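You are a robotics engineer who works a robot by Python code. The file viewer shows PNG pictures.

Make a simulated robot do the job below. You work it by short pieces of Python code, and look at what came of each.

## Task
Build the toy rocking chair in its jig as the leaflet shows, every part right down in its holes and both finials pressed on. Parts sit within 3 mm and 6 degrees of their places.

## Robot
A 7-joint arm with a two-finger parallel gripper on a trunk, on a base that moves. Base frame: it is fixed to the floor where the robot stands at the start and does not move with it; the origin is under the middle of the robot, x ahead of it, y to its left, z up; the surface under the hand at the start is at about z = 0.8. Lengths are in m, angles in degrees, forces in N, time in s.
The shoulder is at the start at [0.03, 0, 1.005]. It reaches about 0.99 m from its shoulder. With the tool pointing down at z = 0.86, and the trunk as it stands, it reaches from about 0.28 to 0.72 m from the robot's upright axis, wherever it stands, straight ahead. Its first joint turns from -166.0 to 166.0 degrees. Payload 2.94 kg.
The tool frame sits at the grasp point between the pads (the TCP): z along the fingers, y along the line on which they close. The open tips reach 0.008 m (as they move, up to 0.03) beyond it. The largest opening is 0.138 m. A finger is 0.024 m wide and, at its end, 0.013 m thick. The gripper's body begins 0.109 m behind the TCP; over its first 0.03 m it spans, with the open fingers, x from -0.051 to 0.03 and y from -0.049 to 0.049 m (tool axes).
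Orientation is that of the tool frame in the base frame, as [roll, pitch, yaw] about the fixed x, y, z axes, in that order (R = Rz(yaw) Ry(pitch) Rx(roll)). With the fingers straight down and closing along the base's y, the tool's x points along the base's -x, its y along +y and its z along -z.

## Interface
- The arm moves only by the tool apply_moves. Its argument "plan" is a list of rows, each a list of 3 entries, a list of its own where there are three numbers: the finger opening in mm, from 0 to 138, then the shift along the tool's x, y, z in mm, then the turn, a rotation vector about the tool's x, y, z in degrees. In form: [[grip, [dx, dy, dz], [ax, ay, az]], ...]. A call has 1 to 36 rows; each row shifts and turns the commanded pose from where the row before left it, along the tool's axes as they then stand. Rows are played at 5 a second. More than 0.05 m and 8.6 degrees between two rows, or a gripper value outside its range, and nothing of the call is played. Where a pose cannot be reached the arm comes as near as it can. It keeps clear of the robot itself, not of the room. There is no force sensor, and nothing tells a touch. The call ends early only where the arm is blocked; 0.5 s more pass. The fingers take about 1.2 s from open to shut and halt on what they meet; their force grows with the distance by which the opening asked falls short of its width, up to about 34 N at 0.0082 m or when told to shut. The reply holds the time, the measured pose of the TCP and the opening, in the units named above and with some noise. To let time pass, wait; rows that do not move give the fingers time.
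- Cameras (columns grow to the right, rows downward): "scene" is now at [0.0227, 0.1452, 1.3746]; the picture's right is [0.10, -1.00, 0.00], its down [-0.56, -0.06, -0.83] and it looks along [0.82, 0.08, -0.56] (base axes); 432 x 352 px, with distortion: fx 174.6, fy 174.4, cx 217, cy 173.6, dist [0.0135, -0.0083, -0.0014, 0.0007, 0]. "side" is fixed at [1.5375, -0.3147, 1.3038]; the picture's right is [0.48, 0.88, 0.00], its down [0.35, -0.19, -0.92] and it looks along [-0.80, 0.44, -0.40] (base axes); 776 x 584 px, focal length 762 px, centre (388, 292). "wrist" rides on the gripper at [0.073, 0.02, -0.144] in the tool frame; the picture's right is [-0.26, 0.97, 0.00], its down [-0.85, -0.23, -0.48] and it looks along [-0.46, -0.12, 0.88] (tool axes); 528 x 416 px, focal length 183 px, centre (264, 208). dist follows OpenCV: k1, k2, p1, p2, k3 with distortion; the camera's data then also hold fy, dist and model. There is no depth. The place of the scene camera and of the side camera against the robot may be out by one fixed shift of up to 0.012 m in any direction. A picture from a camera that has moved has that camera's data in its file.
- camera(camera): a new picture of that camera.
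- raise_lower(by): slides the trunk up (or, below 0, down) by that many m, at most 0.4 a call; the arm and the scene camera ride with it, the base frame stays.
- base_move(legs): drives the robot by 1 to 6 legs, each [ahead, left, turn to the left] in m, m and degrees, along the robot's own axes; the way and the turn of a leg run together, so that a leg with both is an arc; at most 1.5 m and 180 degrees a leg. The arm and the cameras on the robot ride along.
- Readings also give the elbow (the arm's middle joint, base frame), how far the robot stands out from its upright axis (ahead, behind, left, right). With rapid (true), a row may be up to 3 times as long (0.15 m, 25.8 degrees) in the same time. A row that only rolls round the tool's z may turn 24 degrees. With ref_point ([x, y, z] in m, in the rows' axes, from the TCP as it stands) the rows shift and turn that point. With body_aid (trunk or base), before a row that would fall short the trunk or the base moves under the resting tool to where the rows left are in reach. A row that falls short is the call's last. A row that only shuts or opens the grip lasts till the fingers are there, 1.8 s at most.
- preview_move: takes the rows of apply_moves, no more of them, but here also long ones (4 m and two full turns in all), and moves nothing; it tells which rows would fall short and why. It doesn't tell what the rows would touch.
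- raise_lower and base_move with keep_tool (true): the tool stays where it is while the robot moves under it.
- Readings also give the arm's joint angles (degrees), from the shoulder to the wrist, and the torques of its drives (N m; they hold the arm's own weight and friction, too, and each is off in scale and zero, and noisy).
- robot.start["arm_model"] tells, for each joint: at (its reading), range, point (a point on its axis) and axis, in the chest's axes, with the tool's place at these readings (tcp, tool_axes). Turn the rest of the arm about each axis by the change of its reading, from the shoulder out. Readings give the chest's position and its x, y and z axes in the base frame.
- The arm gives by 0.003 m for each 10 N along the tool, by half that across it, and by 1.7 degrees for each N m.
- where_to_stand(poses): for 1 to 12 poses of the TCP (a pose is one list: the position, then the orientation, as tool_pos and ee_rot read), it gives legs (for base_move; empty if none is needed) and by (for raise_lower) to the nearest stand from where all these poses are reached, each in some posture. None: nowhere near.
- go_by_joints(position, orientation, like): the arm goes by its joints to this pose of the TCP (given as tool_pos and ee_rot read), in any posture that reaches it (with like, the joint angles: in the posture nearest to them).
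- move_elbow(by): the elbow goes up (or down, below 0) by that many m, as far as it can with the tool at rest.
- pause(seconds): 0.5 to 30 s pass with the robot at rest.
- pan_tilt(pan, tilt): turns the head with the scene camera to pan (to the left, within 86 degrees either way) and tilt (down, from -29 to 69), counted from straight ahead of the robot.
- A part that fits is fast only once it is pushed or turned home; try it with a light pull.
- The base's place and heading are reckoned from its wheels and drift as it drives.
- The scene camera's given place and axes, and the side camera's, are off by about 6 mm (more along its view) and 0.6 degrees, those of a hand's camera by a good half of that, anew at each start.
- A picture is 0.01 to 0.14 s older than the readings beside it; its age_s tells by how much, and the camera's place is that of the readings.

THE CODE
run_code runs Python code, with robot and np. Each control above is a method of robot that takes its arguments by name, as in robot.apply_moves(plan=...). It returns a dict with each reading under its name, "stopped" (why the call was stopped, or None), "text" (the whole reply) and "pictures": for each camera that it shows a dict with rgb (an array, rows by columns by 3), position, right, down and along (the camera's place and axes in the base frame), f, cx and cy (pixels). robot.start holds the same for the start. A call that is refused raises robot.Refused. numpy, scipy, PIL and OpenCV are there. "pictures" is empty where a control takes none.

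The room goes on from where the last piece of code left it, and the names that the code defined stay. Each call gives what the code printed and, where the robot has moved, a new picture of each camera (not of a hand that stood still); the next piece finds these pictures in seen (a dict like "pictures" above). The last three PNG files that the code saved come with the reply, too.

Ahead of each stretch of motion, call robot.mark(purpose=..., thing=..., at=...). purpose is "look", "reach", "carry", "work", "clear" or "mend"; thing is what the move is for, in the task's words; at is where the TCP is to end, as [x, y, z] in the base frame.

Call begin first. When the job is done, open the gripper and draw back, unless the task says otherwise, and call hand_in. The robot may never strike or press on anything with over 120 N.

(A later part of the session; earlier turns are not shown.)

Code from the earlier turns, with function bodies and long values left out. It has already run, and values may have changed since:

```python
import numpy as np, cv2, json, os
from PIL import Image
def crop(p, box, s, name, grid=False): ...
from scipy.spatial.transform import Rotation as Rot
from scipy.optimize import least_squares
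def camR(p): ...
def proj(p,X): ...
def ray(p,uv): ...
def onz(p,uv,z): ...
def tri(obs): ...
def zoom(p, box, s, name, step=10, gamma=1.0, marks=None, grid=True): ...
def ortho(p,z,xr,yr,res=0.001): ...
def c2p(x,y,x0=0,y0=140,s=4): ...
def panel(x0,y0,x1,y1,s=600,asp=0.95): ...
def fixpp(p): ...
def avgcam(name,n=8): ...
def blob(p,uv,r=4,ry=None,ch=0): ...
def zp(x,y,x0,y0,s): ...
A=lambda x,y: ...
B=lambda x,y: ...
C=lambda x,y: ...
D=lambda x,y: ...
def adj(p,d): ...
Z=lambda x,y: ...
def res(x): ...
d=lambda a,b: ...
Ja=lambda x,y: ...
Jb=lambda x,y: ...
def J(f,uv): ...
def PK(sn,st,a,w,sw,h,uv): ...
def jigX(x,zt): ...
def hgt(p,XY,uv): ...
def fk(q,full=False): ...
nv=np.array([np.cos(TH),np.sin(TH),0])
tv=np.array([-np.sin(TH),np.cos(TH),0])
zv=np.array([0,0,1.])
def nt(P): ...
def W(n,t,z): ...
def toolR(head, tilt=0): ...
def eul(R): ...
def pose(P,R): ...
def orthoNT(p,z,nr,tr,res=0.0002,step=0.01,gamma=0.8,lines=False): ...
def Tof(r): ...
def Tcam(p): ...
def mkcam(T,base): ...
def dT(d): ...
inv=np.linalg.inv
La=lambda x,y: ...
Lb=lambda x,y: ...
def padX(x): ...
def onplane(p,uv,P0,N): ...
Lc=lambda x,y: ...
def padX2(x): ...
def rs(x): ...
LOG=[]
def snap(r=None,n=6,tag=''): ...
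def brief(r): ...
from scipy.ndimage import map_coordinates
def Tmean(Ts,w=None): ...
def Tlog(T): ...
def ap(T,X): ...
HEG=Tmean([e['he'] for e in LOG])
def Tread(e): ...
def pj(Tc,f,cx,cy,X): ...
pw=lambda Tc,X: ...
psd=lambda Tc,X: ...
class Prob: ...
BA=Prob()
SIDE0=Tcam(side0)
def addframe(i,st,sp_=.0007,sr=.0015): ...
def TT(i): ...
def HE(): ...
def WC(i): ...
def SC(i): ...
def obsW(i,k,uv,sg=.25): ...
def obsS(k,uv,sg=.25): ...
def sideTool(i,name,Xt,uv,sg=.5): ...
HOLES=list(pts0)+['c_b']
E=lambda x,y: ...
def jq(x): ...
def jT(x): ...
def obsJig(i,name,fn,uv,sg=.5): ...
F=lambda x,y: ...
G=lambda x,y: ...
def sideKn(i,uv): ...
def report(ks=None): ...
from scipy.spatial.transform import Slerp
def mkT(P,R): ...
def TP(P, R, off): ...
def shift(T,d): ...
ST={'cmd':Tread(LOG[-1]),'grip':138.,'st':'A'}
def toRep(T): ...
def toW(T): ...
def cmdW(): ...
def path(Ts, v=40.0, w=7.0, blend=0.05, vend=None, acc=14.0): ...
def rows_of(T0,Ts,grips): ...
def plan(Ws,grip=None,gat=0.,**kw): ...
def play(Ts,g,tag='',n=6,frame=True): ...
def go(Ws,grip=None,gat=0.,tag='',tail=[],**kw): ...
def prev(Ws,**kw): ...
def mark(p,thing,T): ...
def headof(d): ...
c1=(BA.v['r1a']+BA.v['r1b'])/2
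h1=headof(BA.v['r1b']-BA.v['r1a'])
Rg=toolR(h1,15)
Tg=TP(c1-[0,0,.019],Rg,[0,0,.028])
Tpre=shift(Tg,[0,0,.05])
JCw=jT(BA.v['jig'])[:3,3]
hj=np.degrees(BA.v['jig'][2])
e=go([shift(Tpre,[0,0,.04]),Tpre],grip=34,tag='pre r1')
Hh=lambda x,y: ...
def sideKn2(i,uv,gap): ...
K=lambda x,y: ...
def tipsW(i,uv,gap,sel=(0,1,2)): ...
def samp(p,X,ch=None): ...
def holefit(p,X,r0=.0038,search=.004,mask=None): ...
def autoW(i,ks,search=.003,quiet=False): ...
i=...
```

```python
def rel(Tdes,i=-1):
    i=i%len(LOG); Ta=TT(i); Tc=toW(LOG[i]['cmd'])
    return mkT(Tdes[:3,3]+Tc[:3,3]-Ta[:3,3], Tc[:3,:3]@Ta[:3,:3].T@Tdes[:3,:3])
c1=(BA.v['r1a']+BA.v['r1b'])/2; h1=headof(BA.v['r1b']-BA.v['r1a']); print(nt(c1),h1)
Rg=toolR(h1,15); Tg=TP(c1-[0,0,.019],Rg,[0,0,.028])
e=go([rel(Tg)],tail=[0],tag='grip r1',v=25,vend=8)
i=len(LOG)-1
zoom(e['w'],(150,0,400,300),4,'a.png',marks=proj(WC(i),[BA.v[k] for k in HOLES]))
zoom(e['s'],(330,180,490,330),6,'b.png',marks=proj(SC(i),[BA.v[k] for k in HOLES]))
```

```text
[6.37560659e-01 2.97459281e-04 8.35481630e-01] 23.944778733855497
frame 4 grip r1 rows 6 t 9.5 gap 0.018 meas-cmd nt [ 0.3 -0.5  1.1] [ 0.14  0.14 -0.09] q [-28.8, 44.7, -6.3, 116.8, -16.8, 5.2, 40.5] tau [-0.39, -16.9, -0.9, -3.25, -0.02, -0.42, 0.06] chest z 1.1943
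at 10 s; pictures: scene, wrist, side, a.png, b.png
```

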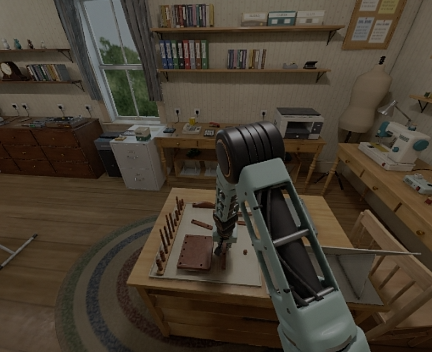

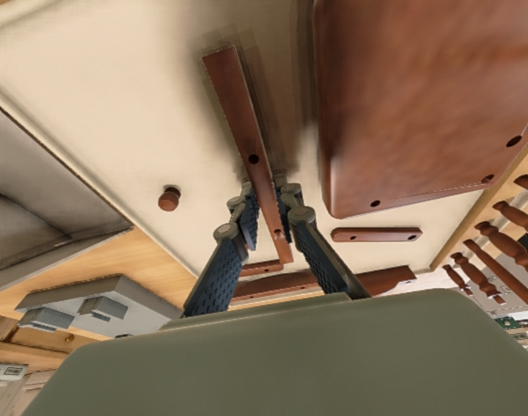

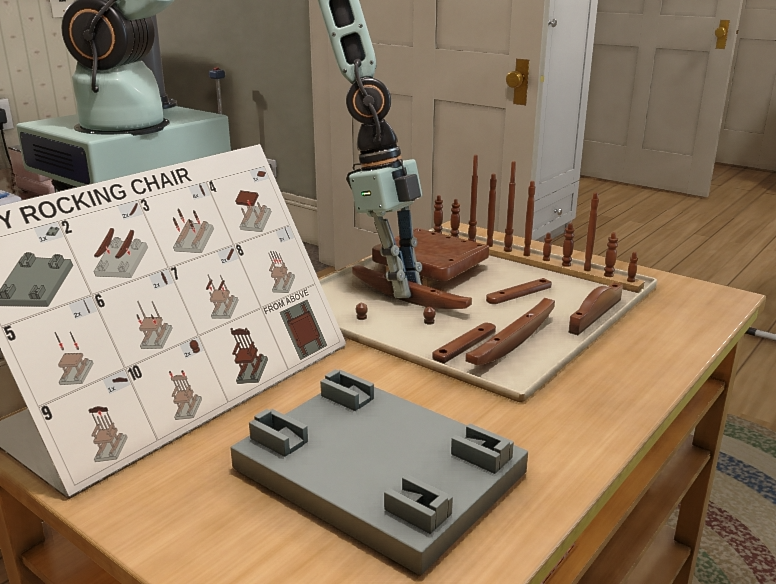

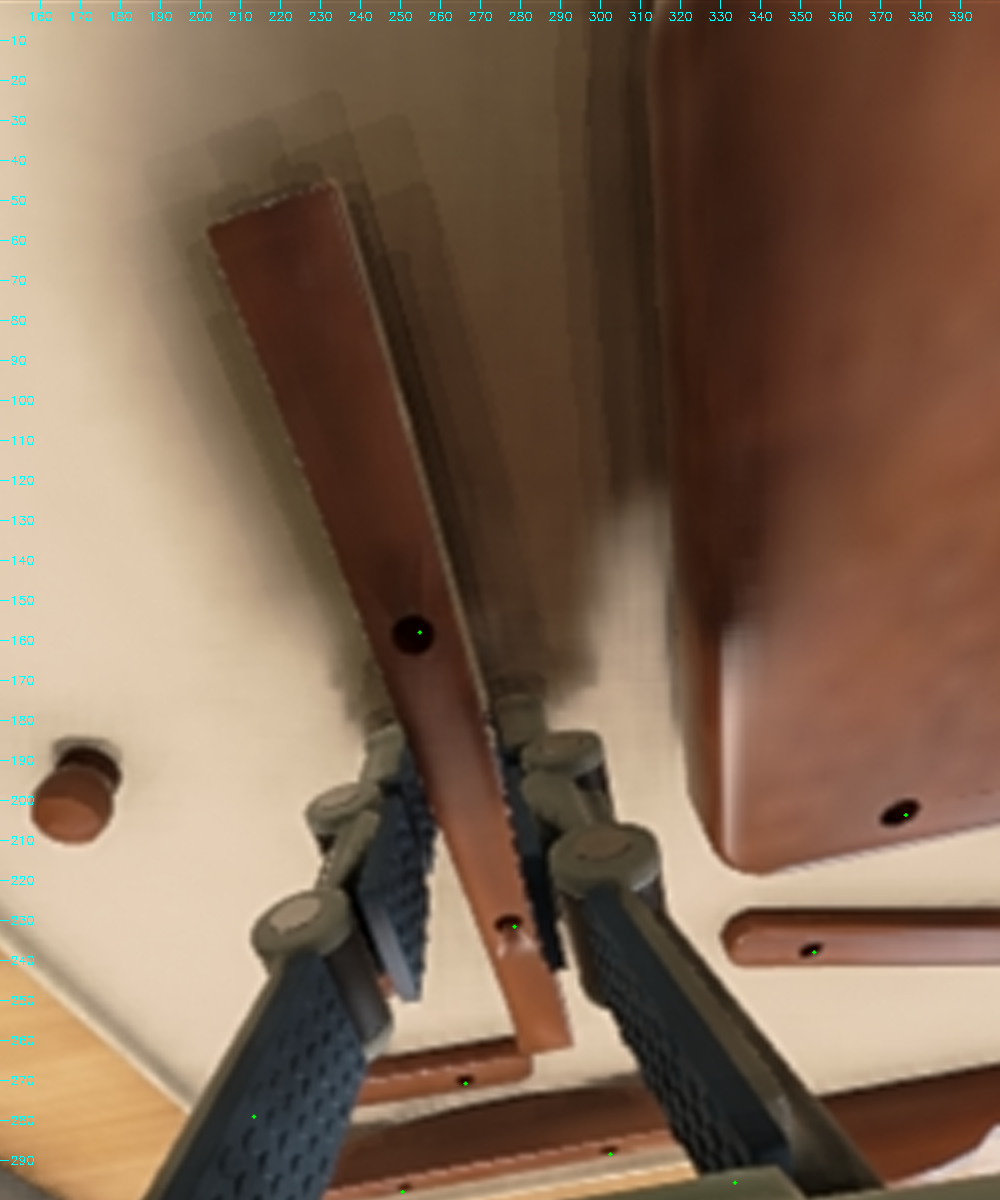

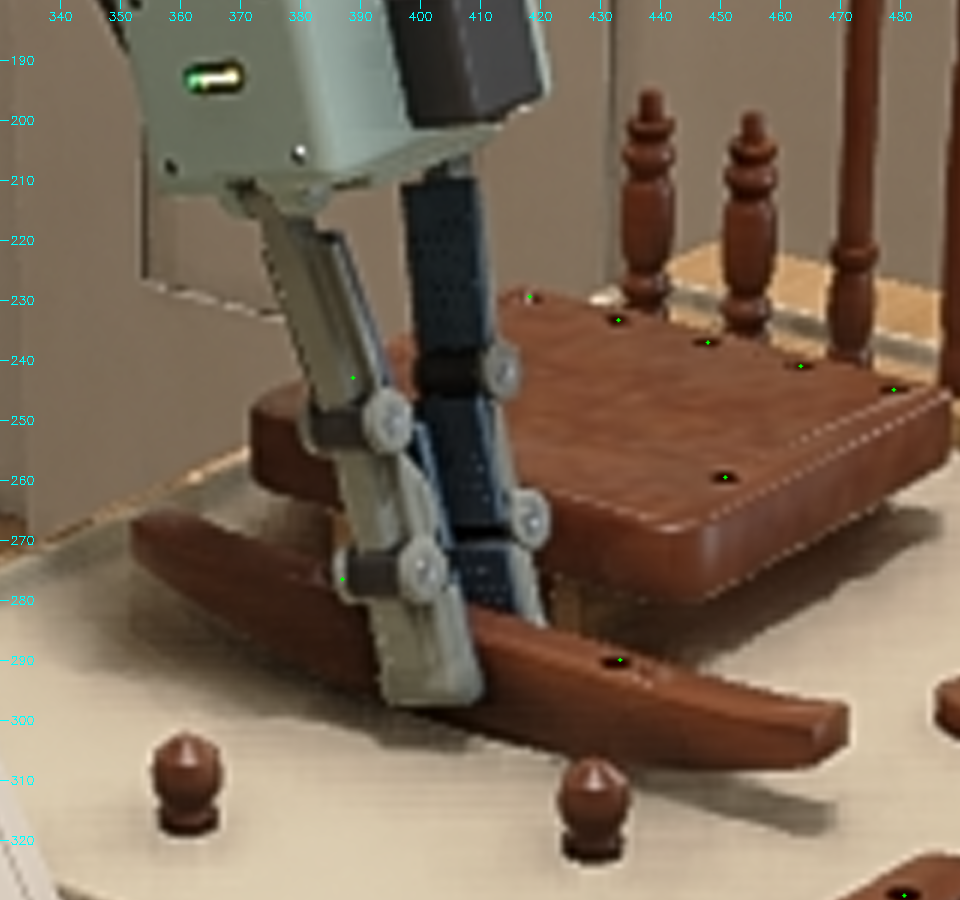

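```python
autoW(4,['s_armF','a1s','a1b','s_b3','s_b4'])
sideKn2(4,[K(533,520)+[0,30],K(505,371)+[0,30],K(425,572)+[0,30],K(389,420)+[0,30]],.018)
print(BA.solve(),BA.worst(4),BA.v['dz4'],(BA.v['f4']*1000).round(1))
ha=holefit(WC(4),BA.v['r1a']); hb=holefit(WC(4),BA.v['r1b'],mask=lambda u:u@nv<.3)
print(ha,hb)
inh=ap(inv(TT(4)),[ha['X'],hb['X']]); print((inh*1000).round(1))
# rocker frame: origin on top between the holes, x along it
def frame2(a,b):
    x=(b-a); x[2]=0; x/=np.linalg.norm(x); return mkT((a+b)/2,np.array([x,np.cross(zv,x),zv]).T)
G_=inv(TT(4))@frame2(ha['X'],hb['X']); print(G_.round(4))
def slotT(sg,dz=0):
    x=BA.v['jig']; q=jq(x); return jT(x)@mkT([0,sg*q['s'],q['H']+.028+dz],np.eye(3))
Tp=slotT(-1)@inv(G_); T0_=cmdW()
mark('carry','rocker',Tp)
e=go([shift(T0_,[0,0,.085]),shift(T0_,W(.21,-.09,.10)),shift(Tp,W(0,.03,.085)),shift(Tp,[0,0,.027])],tag='hover r1',blend=.07)
i=len(LOG)-1
zoom(e['w'],(60,0,420,320),4,'a.png')
zoom(e['s'],(220,330,540,584),4.5,'b.png')
```

```text
4 s_armF [-0.9 -1.3] d 7.3 rms 0.08 36
4 a1s [-1.7 -1.3] d 6.9 rms 0.05 36
4 a1b [-1.9 -2. ] d 8.9 rms 0.24 36
4 s_b3 [-0.4 -2.4] d 7.6 rms 0.06 36
4 s_b4 [-0.3 -2.3] d 8.3 rms 0.11 36
162.82939643058657 [(2.5, 'jigS'), (2.4, 'pad0'), (2.3, ('j', 2, 'c')), (2.1, ('st', 2, 'tips'))] [0.02045874] [ 0.3  0.2 -0.8 -0.3 -0.4  0.1]
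{'X': array([0.54785679, 0.22900412, 0.83445682]), 'uv': array([253.26727196, 158.68389296]), 'r': np.float64(0.003925212548255892), 'rms': np.float64(0.06902508694592784), 'n': 36} {'X': array([0.62810638, 0.26450151, 0.83488834]), 'uv': array([276.88013086, 230.72965261]), 'r': np.float64(0.0034479969687439597), 'rms': np.float64(0.04317647635505626), 'n': 22}
[[ 37.4  -0.1  -0. ]
 [-47.5  -0.2  22.2]]
[[-9.661e-01 -2.000e-04 -2.581e-01 -5.100e-03]
 [-6.000e-04  1.000e+00  1.500e-03 -2.000e-04]
 [ 2.581e-01  1.600e-03 -9.661e-01  1.110e-02]
 [ 0.000e+00  0.000e+00  0.000e+00  1.000e+00]]
frame 5 hover r1 rows 20 t 14.0 gap 0.018 meas-cmd nt [ 1.2  0.4 -1. ] [-0.09 -0.17  0.24] q [28.1, 68.2, 15.3, 52.7, -11.0, 46.3, -17.9] tau [-0.65, -25.05, 2.53, -7.43, 0.03, -0.46, 0.12] chest z 1.1944
at 14 s; pictures: scene, wrist, side, a.png, b.png
```

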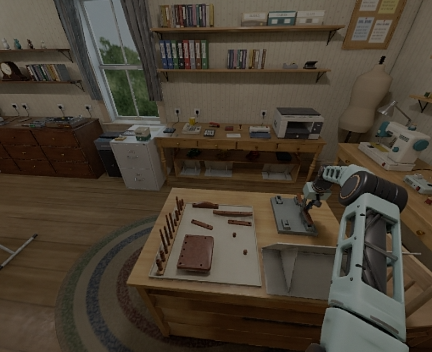

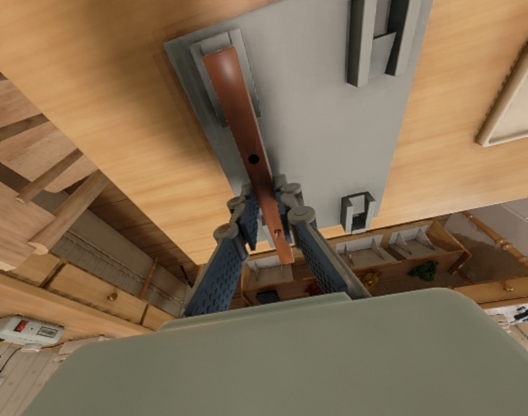

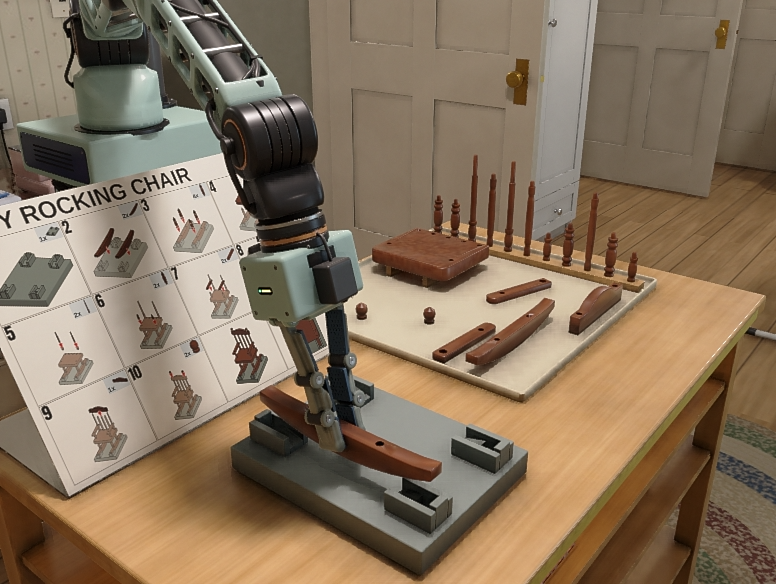

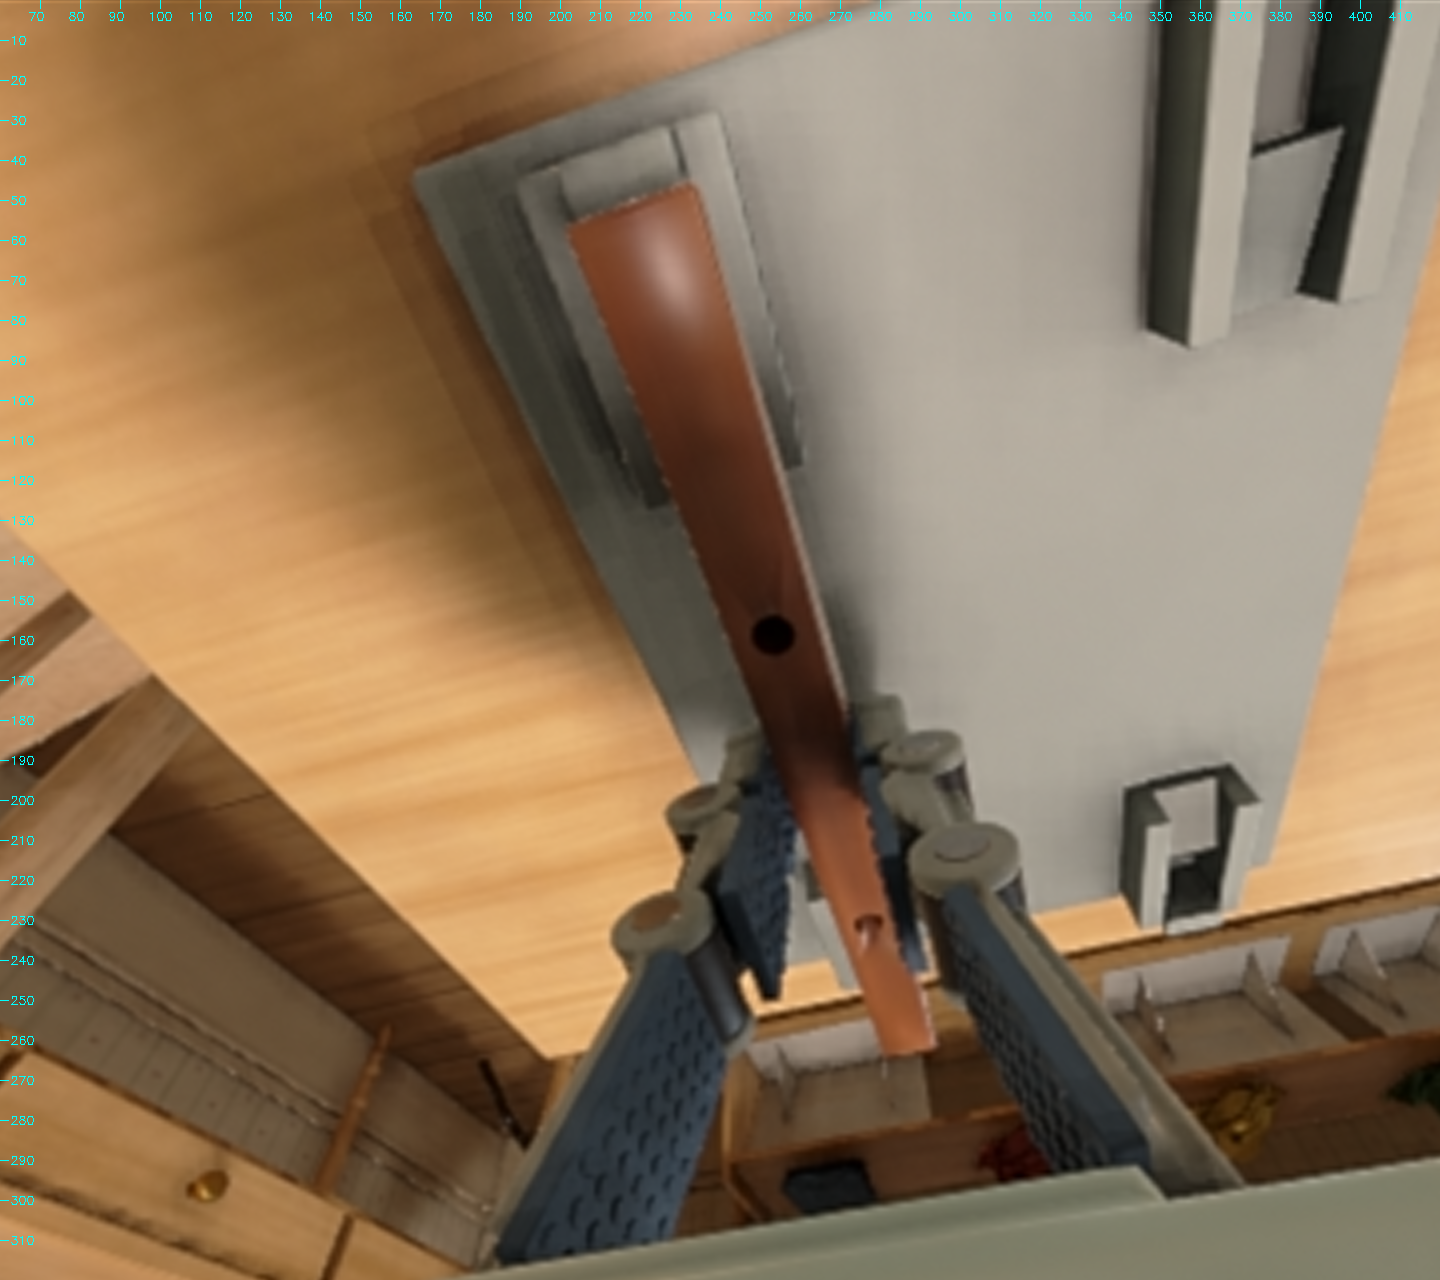

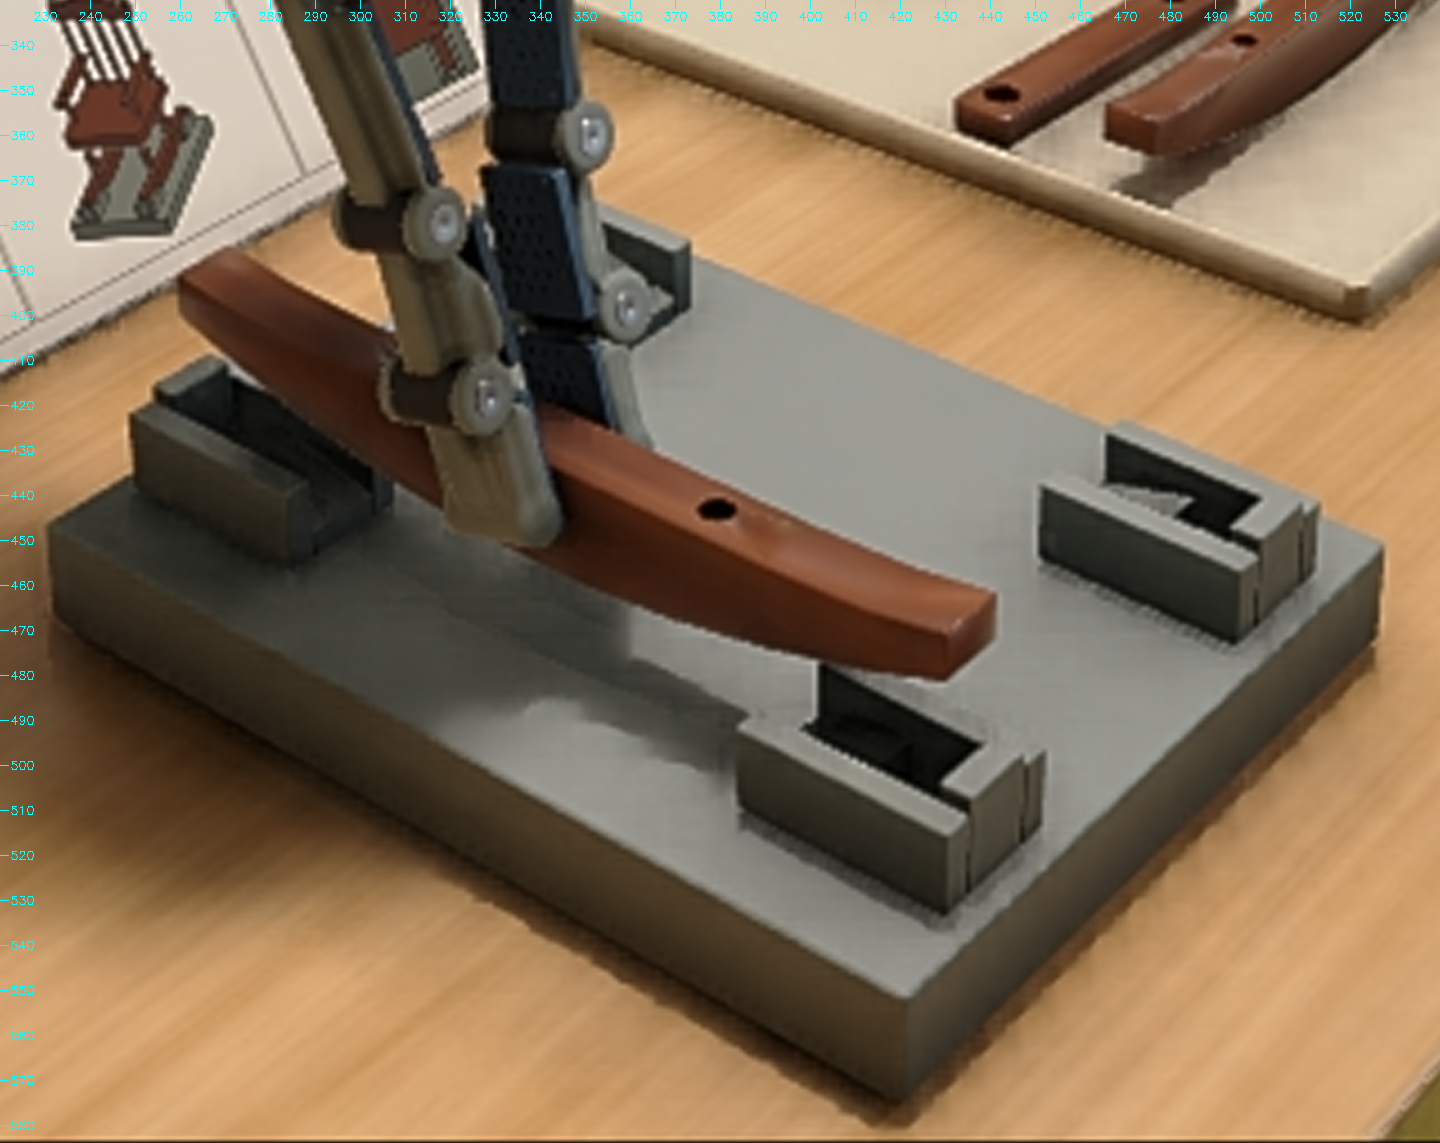

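```python
def jigboxes(q):
    B=[((-q['L'],-q['W'],0),(q['L'],q['W'],q['H']))]
    for sn in (-1,1):
        for st in (-1,1):
            a=sorted([sn*q['a0'],sn*q['a1']]); b=sorted([sn*q['e0'],sn*q['a1']]); c=st*q['s']
            B+=[((a[0],c-q['wo'],q['H']),(a[1],c-q['wi'],q['H']+q['hw'])),((a[0],c+q['wi'],q['H']),(a[1],c+q['wo'],q['H']+q['hw'])),((b[0],c-q['we'],q['H']),(b[1],c+q['we'],q['H']+q['he']))]
    return np.array(B)
EI=np.array([[(0,a,b),(1,a,b)] for a in (0,1) for b in (0,1)]+[[(a,0,b),(a,1,b)] for a in (0,1) for b in (0,1)]+[[(a,b,0),(a,b,1)] for a in (0,1) for b in (0,1)])
def boxedges(B):  # (nb,2,3)->(nb*12,2,3)
    return np.stack([B[:,EI[...,j],j] for j in range(3)],-1).reshape(-1,2,3)
def hits(C,X,T,B,eps=2e-4):
    Ti=inv(T); c=ap(Ti,C); d=ap(Ti,X)-c; out=np.zeros(len(X),bool); L=np.linalg.norm(d,axis=1)
    for lo,hi in B:
        with np.errstate(divide='ignore',invalid='ignore'):
            t1=(np.array(lo)+eps-c)/d; t2=(np.array(hi)-eps-c)/d
        tn=np.minimum(t1,t2).max(1); tf=np.maximum(t1,t2).min(1); out|=(tn<tf)&(tn<1)&(tf>0)
    return out
def handocc(i,side=False):
    g=LOG[i]['r']['finger_gap']/2; B=[((-.056,-.054,-.2),(.034,.054,-.108))]
    for s_ in (-1,1):
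        for (y0,y1,z0,z1) in ((g-.002,g+.017,-.002,.031),(g-.002,g+.025,-.075,0),(min(g,.018),max(g+.025,.045),-.115,-.055)):
            y=sorted([s_*y0,s_*y1]); B.append(((-.017,y[0],z0),(.017,y[1],z1)))
    if side: B.append(((-.07,-.07,-.4),(.1,.07,-.11)))
    return (TT(i),B)
def findedges(p,E3,occ,rng=2.5,step=3.,thr=5,trim=2.5):
    im=cv2.GaussianBlur(p['rgbf'],(0,0),.6); Hh_,Ww=im.shape[:2]; out=[]
    for k,(a,b) in enumerate(E3):
        if min((a-p['position'])@p['along'],(b-p['position'])@p['along'])<.02: continue
        ua,ub=proj(p,a),proj(p,b); Lp=np.linalg.norm(ub-ua)
        if Lp<2*trim+1: continue
        n=int(min(40,max(2,(Lp-2*trim)/step))); s_=np.linspace(trim/Lp,1-trim/Lp,n); X=a+s_[:,None]*(b-a); uv=proj(p,X)
        ok=(uv[:,0]>5)&(uv[:,0]<Ww-5)&(uv[:,1]>5)&(uv[:,1]<Hh_-5)
        for T,B in occ: ok&=~hits(p['position'],X,T,B)
        tn=(ub-ua)/Lp; nn=np.array([-tn[1],tn[0]]); o=np.arange(-rng-.5,rng+.51,.125)
        for u in uv[ok]:
            Pp=u+o[:,None,None]*nn+np.array([-1,0,1])[None,:,None]*tn
            V=np.stack([map_coordinates(im[...,c],[Pp[...,1],Pp[...,0]],order=1).mean(1) for c in range(3)],-1)
            g=np.linalg.norm(V[8:]-V[:-8],axis=1); j=np.argmax(g)
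            if g[j]<thr*1.7 or j<2 or j>len(g)-3: continue
            w=np.clip(g-.6*g[j],0,None)*(np.abs(np.arange(len(g))-j)<=8); oo=(w*o[4:-4]).sum()/w.sum()
            out.append((k,*(u+oo*nn)))
    return np.array(out).reshape(-1,3)
def lineres(P2,ob):
    k=ob[:,0].astype(int); a=P2[k,0]; t=P2[k,1]-a; t=t/np.linalg.norm(t,axis=1)[:,None]
    return (ob[:,1]-a[:,0])*-t[:,1]+(ob[:,2]-a[:,1])*t[:,0]
jE=lambda x:ap(jT(x),boxedges(jigboxes(jq(x))))
def cauchy(r,c=1.): return np.sign(r)*c*np.sqrt(np.log1p((r/c)**2))
def jigsel():
    # leave out edges that lie on the table (shadow) and those of the small end stops' sides
    keep=np.ones(13*12,bool); keep[[0,2,4,6]]=False; return keep
def jigW(i,occ=[],rng=2.5,sg=.8):
    x=BA.v['jig']; ob=findedges(WC(i),jE(x),[(jT(x),jigboxes(jq(x))),handocc(i)]+occ,rng,step=5); ob=ob[jigsel()[ob[:,0].astype(int)]]; T=LOG[i]['T']
    BA.add(('je',i),[LOG[i]['st'],'f%d'%i,'he','jig'],lambda s,f,h,x:cauchy(lineres(pw(dT(s)@T@dT(f)@HEG@dT(h),jE(x)),ob),.5)/sg); return ob
def jigS(rng=1.5):
    x=BA.v['jig']; ob=findedges(SC(0),jE(x),[(jT(x),jigboxes(jq(x)))],rng); ob=ob[jigsel()[ob[:,0].astype(int)]]
    BA.add('jeS',['side','jig'],lambda d,x:cauchy(lineres(psd(SIDE0@dT(d),jE(x)),ob),.5)/.8); return ob
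def draw(p,box,s,name,E3=None,marks=None,gamma=.8,col=(255,255,0),c=None):
    if c is None: c=zoom(p,box,s,None,gamma=gamma,marks=marks)
    if E3 is not None:
        for a,b in E3:
            if min((a-p['position'])@p['along'],(b-p['position'])@p['along'])<.02: continue
            u=(proj(p,np.array([a,b]))-box[:2])*s*16
            cv2.line(c,tuple(int(v) for v in u[0]),tuple(int(v) for v in u[1]),col,1,cv2.LINE_AA,4)
    if name: Image.fromarray(c).save(name)
    return c
RB=[((-.112,-.011,-.03),(.112,.011,.008))]
i=5; M=lambda x,y:zp(x,y,220,330,4.5)
sideKn2(5,[M(627,305),M(591,135),M(489,399),M(443,219)],.018)
N_=lambda x,y:zp(x,y,60,0,4)
obsJig(5,'c',lambda q:[(-q['L'],-q['W'],q['H']),(q['L'],q['W'],q['H']),(-q['a0'],q['s']-q['wo'],q['H']),(-q['a0'],q['s']-q['wo'],q['H']+q['hw']),(q['a0'],q['s']+q['wo'],q['H'])],[N_(414,177),N_(1270,865),N_(1147,327),N_(1193,348),N_(1230,765)],1.)
print(BA.solve(),BA.worst(4)); report()
for it in range(2):
    obS=jigS(); ob=jigW(5,[(TT(5)@G_,RB)],rng=2); ob2=jigW(3,rng=1.5); ob4=jigW(4,rng=1.5)
    print(BA.solve(),BA.worst(4),len(ob),len(ob2),len(ob4),len(obS))
report(); print((BA.v['f5']*1000).round(1),BA.v['dz5'])
draw(WC(5),(130,0,450,290),4.5,'a.png',None,ob[:,1:])
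print('rocker in slot frame',(Tlog(inv(slotT(-1))@TT(5)@G_)*1000).round(1))
```

```text
187.90825593415826 [(2.8, ('st', 2, 'tips')), (2.7, 'pad0'), (2.4, 'jigS'), (2.0, ('kn', 4))]
HE [  67.    16.  -139.1] [-2.3  2.4  8.4  2.4 -0.1 -3.1] [0.3 0.5 0.9 1.6 1.7 0.9]
side [14.2  0.6 11.7 -1.1 -6.4 -1.1] stS [-1.  -0.4  0.1  0.4 -0.1  7.2] pad [ 11.4  11.2   7.4 -26.5 -32.6 -65.8  69.8]
jig [ 874.4 -361.2  802.1] 23.26 {'L': 124.1, 'W': 93.7, 'H': 27.0, 's': 54.8, 'wi': 10.2, 'wo': 16.7, 'a0': 65.4, 'a1': 117.7, 'hw': 20.1, 'e0': 110.7, 'he': 24.3, 'we': 9.1, 'zt': 802.1} [0.8 0.6 1.7 1.3]
320.7611982489927 [(3.0, 'jigS'), (3.0, 'pad0'), (2.9, ('st', 2, 'tips')), (1.9, ('kn', 3))] 223 72 45 484
326.8148863181695 [(3.1, 'jigS'), (3.1, 'pad0'), (2.9, ('st', 2, 'tips')), (1.9, ('kn', 3))] 226 80 48 489
HE [  67.3   16.1 -138.9] [-2.2  2.   8.5  0.4 -0.2 -3.1] [0.2 0.5 0.8 1.2 1.2 0.8]
side [14.2  0.1 10.3 -1.8 -6.2 -1.9] stS [-1.4 -0.   0.   0.5 -0.1  7. ] pad [ 11.4  11.3   7.4 -26.4 -32.4 -65.6  70. ]
jig [ 874.8 -361.2  802.1] 23.29 {'L': 124.5, 'W': 94.3, 'H': 26.5, 's': 55.0, 'wi': 9.8, 'wo': 17.0, 'a0': 65.5, 'a1': 117.9, 'hw': 20.8, 'e0': 110.8, 'he': 24.7, 'we': 9.2, 'zt': 802.1} [0.7 0.6 1.4 1.2]
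[ 0.8  1.   0.5 -0.  -0.2 -1.5] [0.02144126]
rocker in slot frame [-3.2  4.6 26.1 -2.  -3.1  3.6]
at 14 s; pictures: a.png
```

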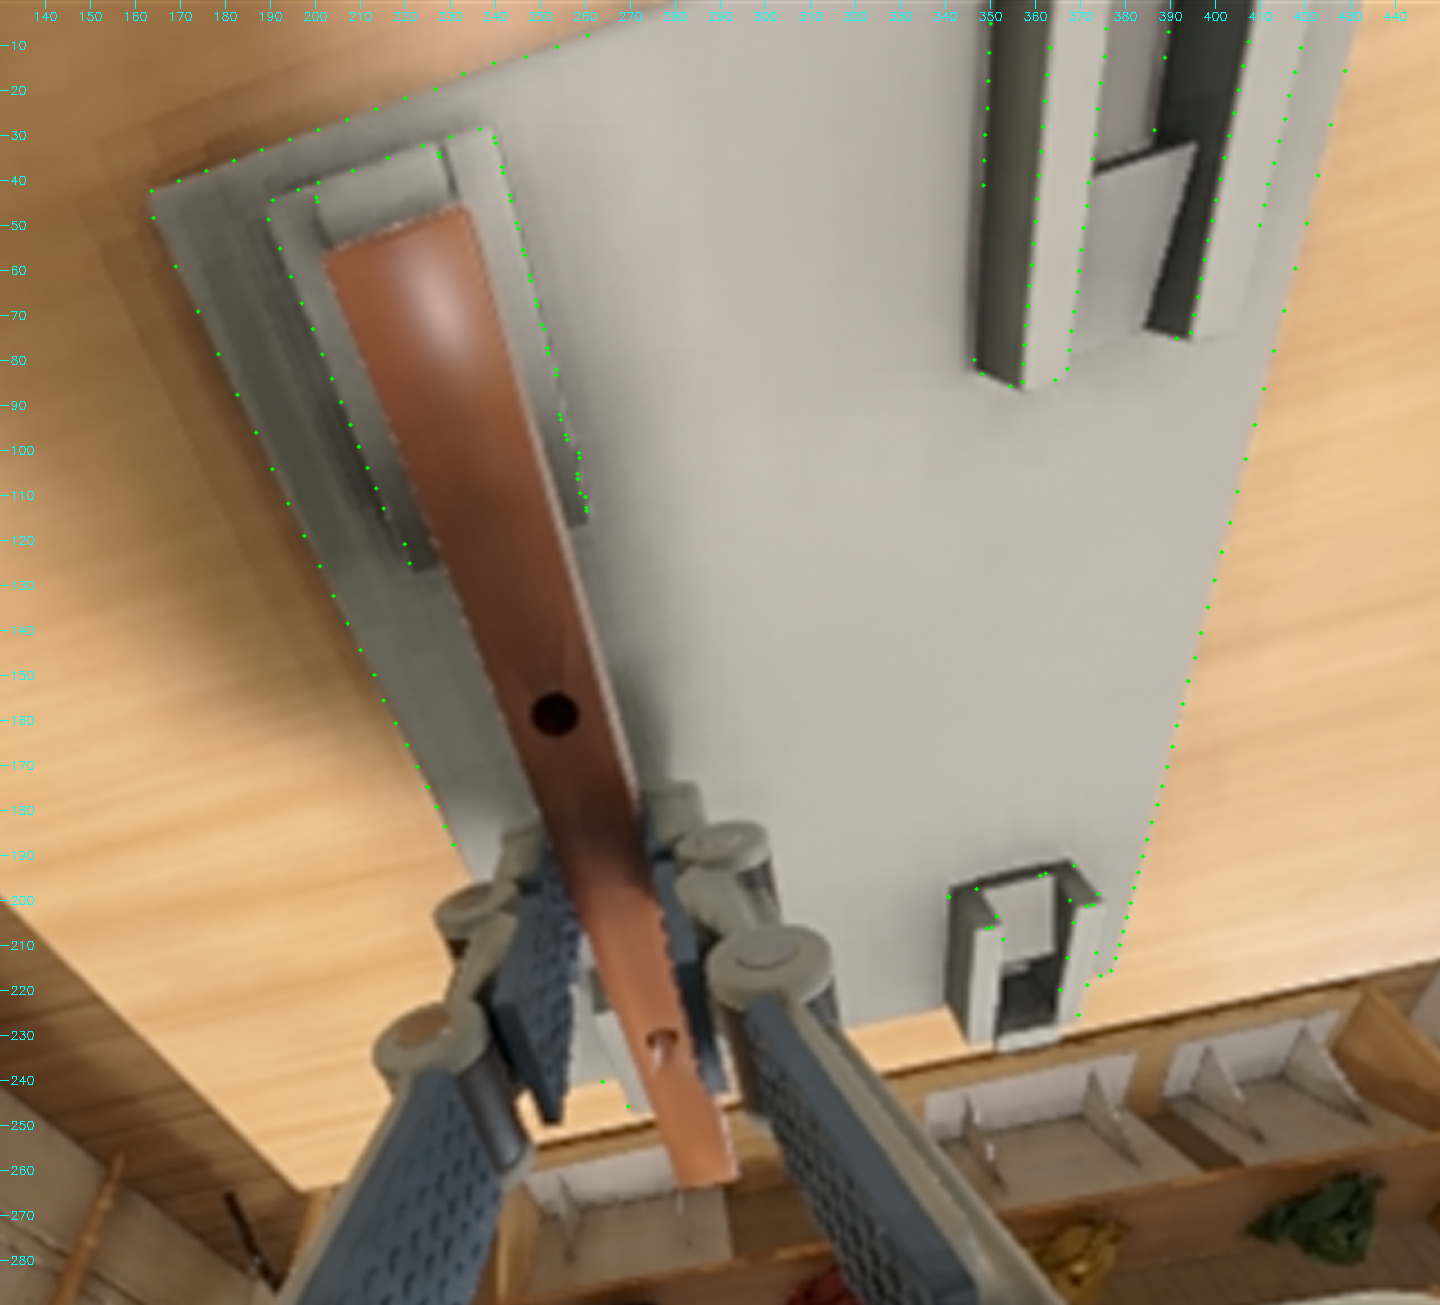

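```python
def rockPts(x): # half hole spacing, half length, end rise, end height
    h,L,e,eh=x
    return dict(ha=(-h,0,0),hb=(h,0,0),mm=(-L,-.009,e),mp=(-L,.009,e),pm=(L,-.009,e),pp=(L,.009,e),pmb=(L,-.009,e-eh),mmb=(-L,-.009,e-eh))
def fitRocker(i,G0,ow,os_,shape=None):
    Tw=Tcam(WC(i)); Ts_=Tcam(SC(i)); Tt=TT(i)
    def f(x):
        T=Tt@G0@dT(x[:6]); P=rockPts(x[6:]); r=[]
        for k,u in ow.items(): r+=list((pw(Tw,ap(T,P[k]))-u)/(.2 if k[0]=='h' else .5))
        for k,u in os_.items(): r+=list((psd(Ts_,ap(T,P[k]))-u)/(.25 if k[0]=='h' else .6))
        r+=list(x[:6]/np.r_[.003,.0005,.003,.003,.02,.004]); r+=list((x[6:]-(shape if shape is not None else [.045,.1095,.005,.01]))/(.0002 if shape is not None else .003))
        return np.array(r)
    s=least_squares(f,np.r_[np.zeros(6),.045,.1095,.005,.01],x_scale=1e-3); print('fit',(s.x*1000).round(1),np.round(s.fun[:-10],1))
    return G0@dT(s.x[:6]),s.x[6:]
Tr=TT(5)@G_
ha=holefit(WC(5),ap(Tr,[-.0445,0,0])); hb=holefit(WC(5),ap(Tr,[.0445,0,0]),mask=lambda u:u@nv<.3); hs=holefit(SC(5),ap(Tr,[.0445,0,0]))
G1,rshape=fitRocker(5,G_,dict(ha=ha['uv'],hb=hb['uv'],mm=N_(567,230),mp=N_(696,183),pm=N_(889,1053),pp=N_(937,1047)),dict(hb=hs['uv'],pp=M(996,594),pm=M(947,628),pmb=M(947,679),mm=M(178,275),mp=M(228,247),mmb=M(180,312)))
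print(G1.round(4)); print('rocker in slot frame',(Tlog(inv(slotT(-1))@TT(5)@G1)*1000).round(1))
```

```text
fit [  1.3   0.   -1.4  -0.5   0.5   1.1  44.7 109.1   3.2  10.3] [ 0.5 -0.  -0.5 -1.1 -1.4 -0.  -0.3 -0.1 -3.2  1.4 -0.3 -0.9  1.8 -1.1
  0.9 -1.5 -0.3  2.1 -0.7 -0.8 -0.1  0.4  2.3 -0.8  0.2  0.9]
[[-9.660e-01  9.000e-04 -2.586e-01 -6.000e-03]
 [ 4.000e-04  1.000e+00  2.000e-03 -1.000e-04]
 [ 2.586e-01  1.900e-03 -9.660e-01  1.270e-02]
 [ 0.000e+00  0.000e+00  0.000e+00  1.000e+00]]
rocker in slot frame [-1.9  4.6 24.8 -2.5 -2.7  4.6]
at 14 s; pictures: none, as the robot has not moved
```

```python
e=go([rel(slotT(-1,.016)@inv(G1))],tag='mouth r1',v=10,acc=6)
i=len(LOG)-1
for it in range(2):
    ob=jigW(i,[(TT(i)@G1,RB)],rng=2); BA.solve(['f%d'%i])
print(BA.solve(),(BA.v['f%d'%i]*1000).round(1))
print('rocker in slot frame',(Tlog(inv(slotT(-1))@TT(i)@G1)*1000).round(1))
print('actual-cmd',[(nt(TT(j)[:3,3]-LOG[j]['cmd'][:3,3])*1000).round(1) for j in range(3,i+1)])
zoom(e['w'],(150,0,330,290),5,'a.png',gamma=.8)
zoom(e['s'],(230,370,470,550),6,'b.png',gamma=.7)
```

```text
frame 6 mouth r1 rows 3 t 15.0 gap 0.018 meas-cmd nt [ 0.5 -0.3 -1. ] [-0.19 -0.31 -0.07] q [28.1, 69.8, 15.1, 50.8, -10.9, 46.6, -17.9] tau [-0.73, -24.89, 2.21, -7.17, 0.05, -0.61, 0.08] chest z 1.1944
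355.70050404086663 [-0.   0.5 -0.2 -0.5 -0.8 -1.1]
rocker in slot frame [-0.2 -0.8 17.1 -1.2 -3.  -4.9]
actual-cmd [array([1. , 0.4, 0.9]), array([ 0.2, -0.9,  1.8]), array([ 0.6,  1. , -1.7]), array([ 0.5,  0.2, -0.8])]
at 15 s; pictures: scene, wrist, side, a.png, b.png
```

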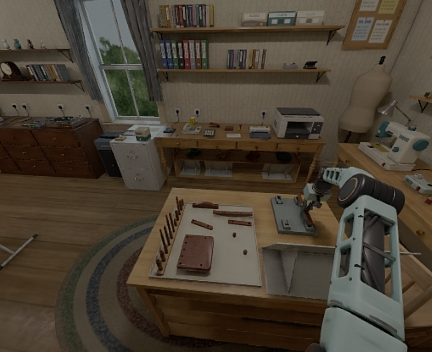

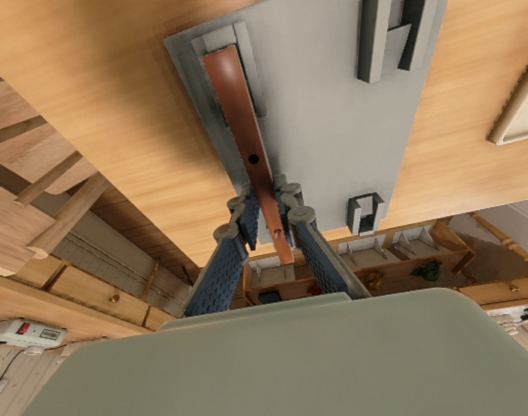

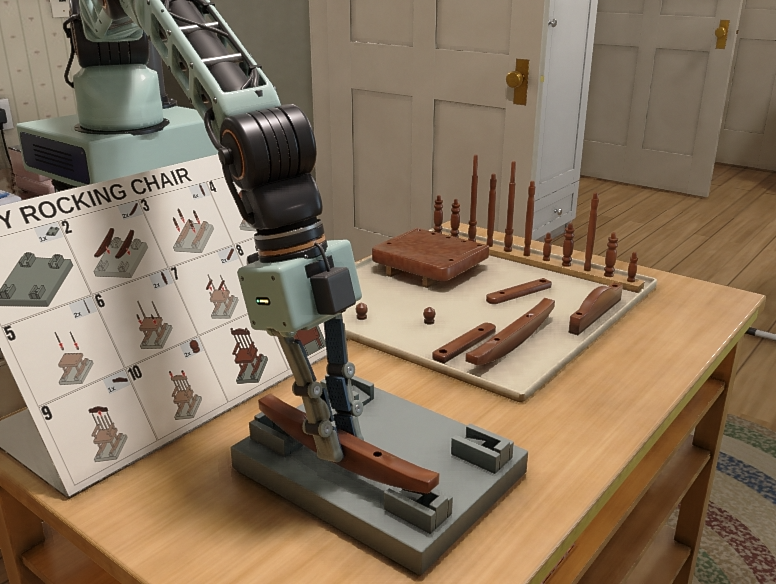

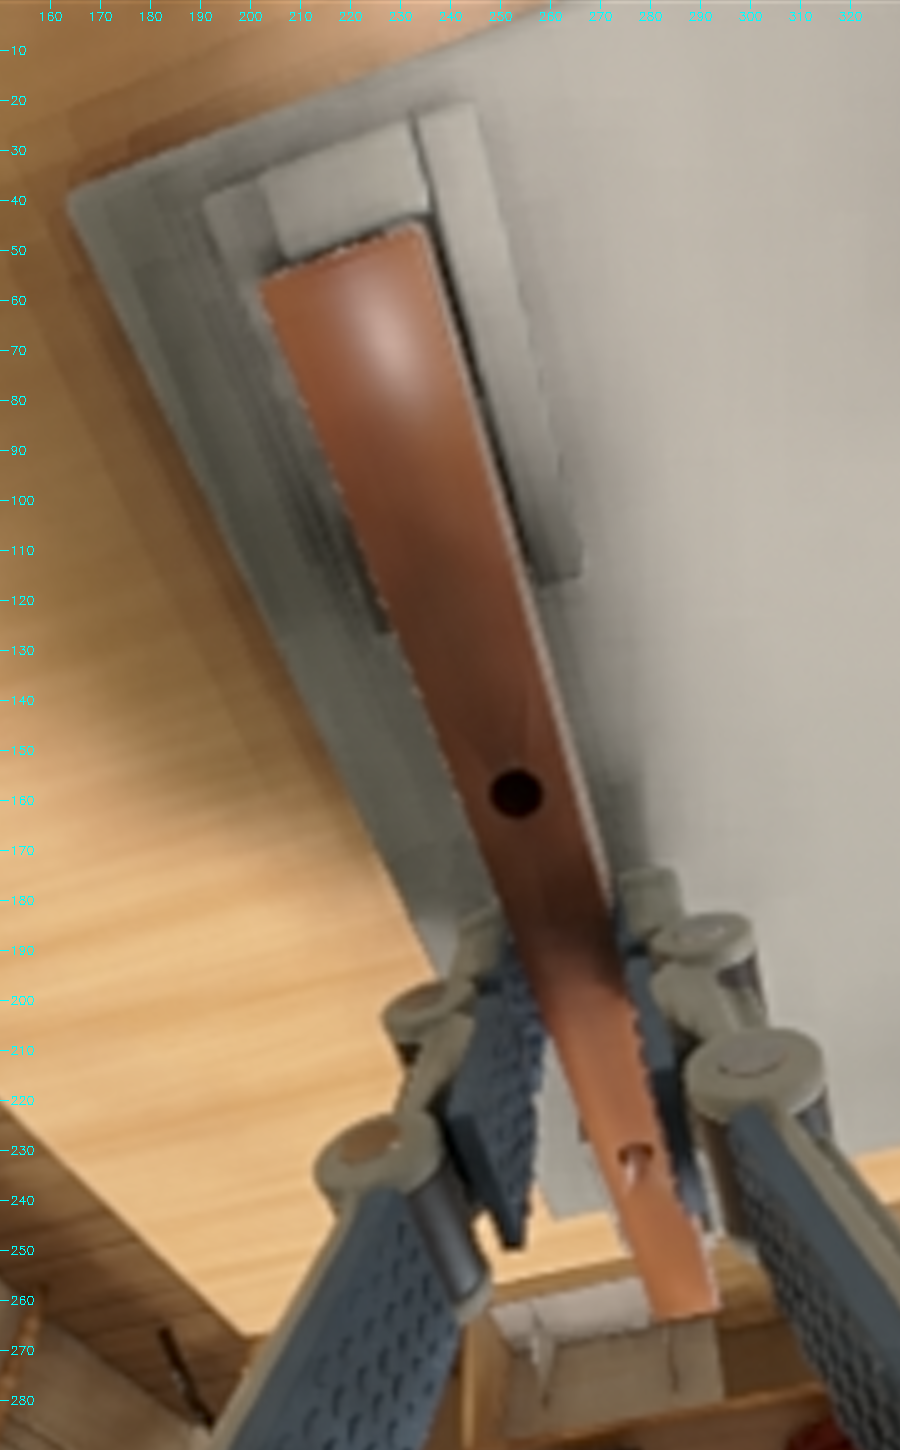

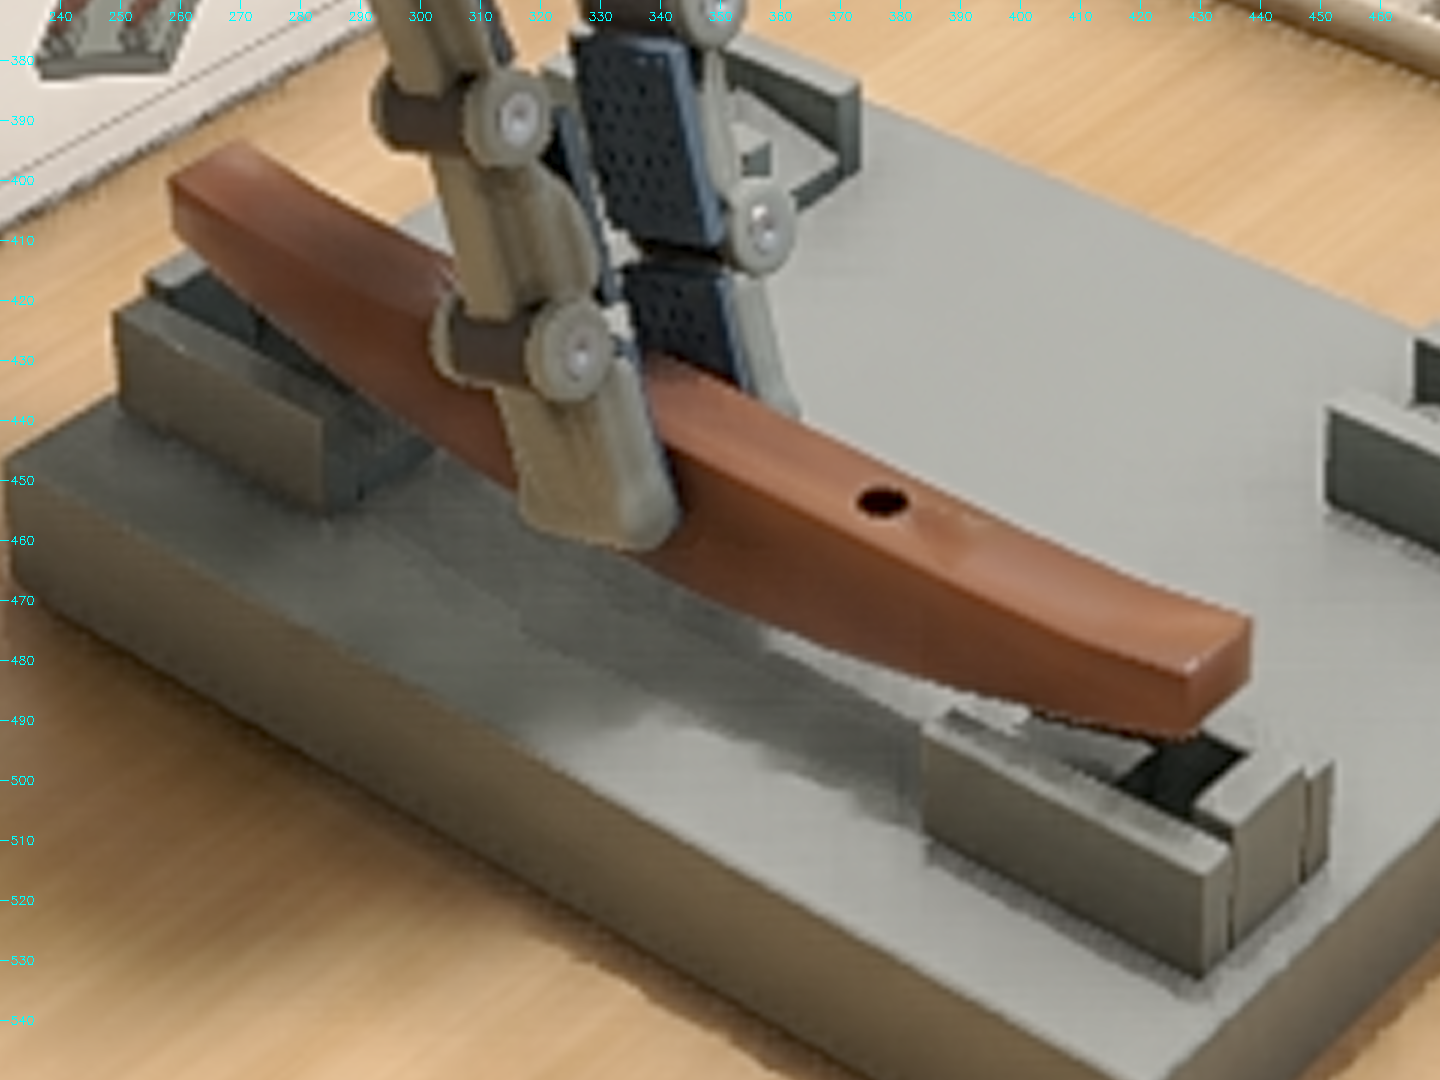

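```python
def wait(sec=1.,tag='wait',n=6):
    r=robot.pause(seconds=sec); e=snap(r,n,tag); e['cmd']=ST['cmd'].copy(); addframe(len(LOG)-1,ST['st']); ST['r']=r
    d=e['T'][:3,3]-ST['cmd'][:3,3]; a=Rot.from_matrix(e['T'][:3,:3]@ST['cmd'][:3,:3].T).as_rotvec(degrees=True)
    print('frame',len(LOG)-1,tag,'t',r['time'],'gap',r['finger_gap'],'meas-cmd nt',(nt(d)*1000).round(1),nt(a).round(2),'q',r['joint angles'],'tau',r['joint torques']); return e
e=wait(1.); i=len(LOG)-1
for it in range(2):
    ob=jigW(i,[(TT(i)@G1,RB)],rng=2); BA.solve(['f%d'%i])
print('rocker in slot frame',(Tlog(inv(slotT(-1))@TT(i)@G1)*1000).round(1),(BA.v['f%d'%i]*1000).round(1))
for j in (i-1,i): print(holefit(SC(j),ap(TT(j)@G1,[.0447,0,0]))['uv'])
print([ (e['he'][:3,3]*1000).round(1) for e in LOG])
```

```text
frame 7 wait t 16.0 gap 0.018 meas-cmd nt [ 0.5 -0.3 -0.9] [-0.2  -0.31 -0.07] q [28.1, 69.8, 15.1, 50.9, -10.9, 46.6, -17.9] tau [-0.4, -24.77, 2.33, -7.42, 0.08, -0.5, 0.08]
rocker in slot frame [-0.2 -0.8 17.  -1.4 -3.1 -4.8] [-0.1  0.6  0.  -0.4 -0.8 -1.2]
[377.06164614 453.6702551 ]
[377.21638282 453.79399359]
[array([  71.7,   19.6, -146.1]), array([  72.3,   20.6, -144.7]), array([  73.1,   19.2, -145.4]), array([  72.9,   21.7, -145.3]), array([  72.3,   18.1, -144.3]), array([  72.1,   19.2, -145.4]), array([  73. ,   21.4, -146. ]), array([  73.2,   21.3, -146. ])]
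at 16 s; pictures: scene, wrist, side
```

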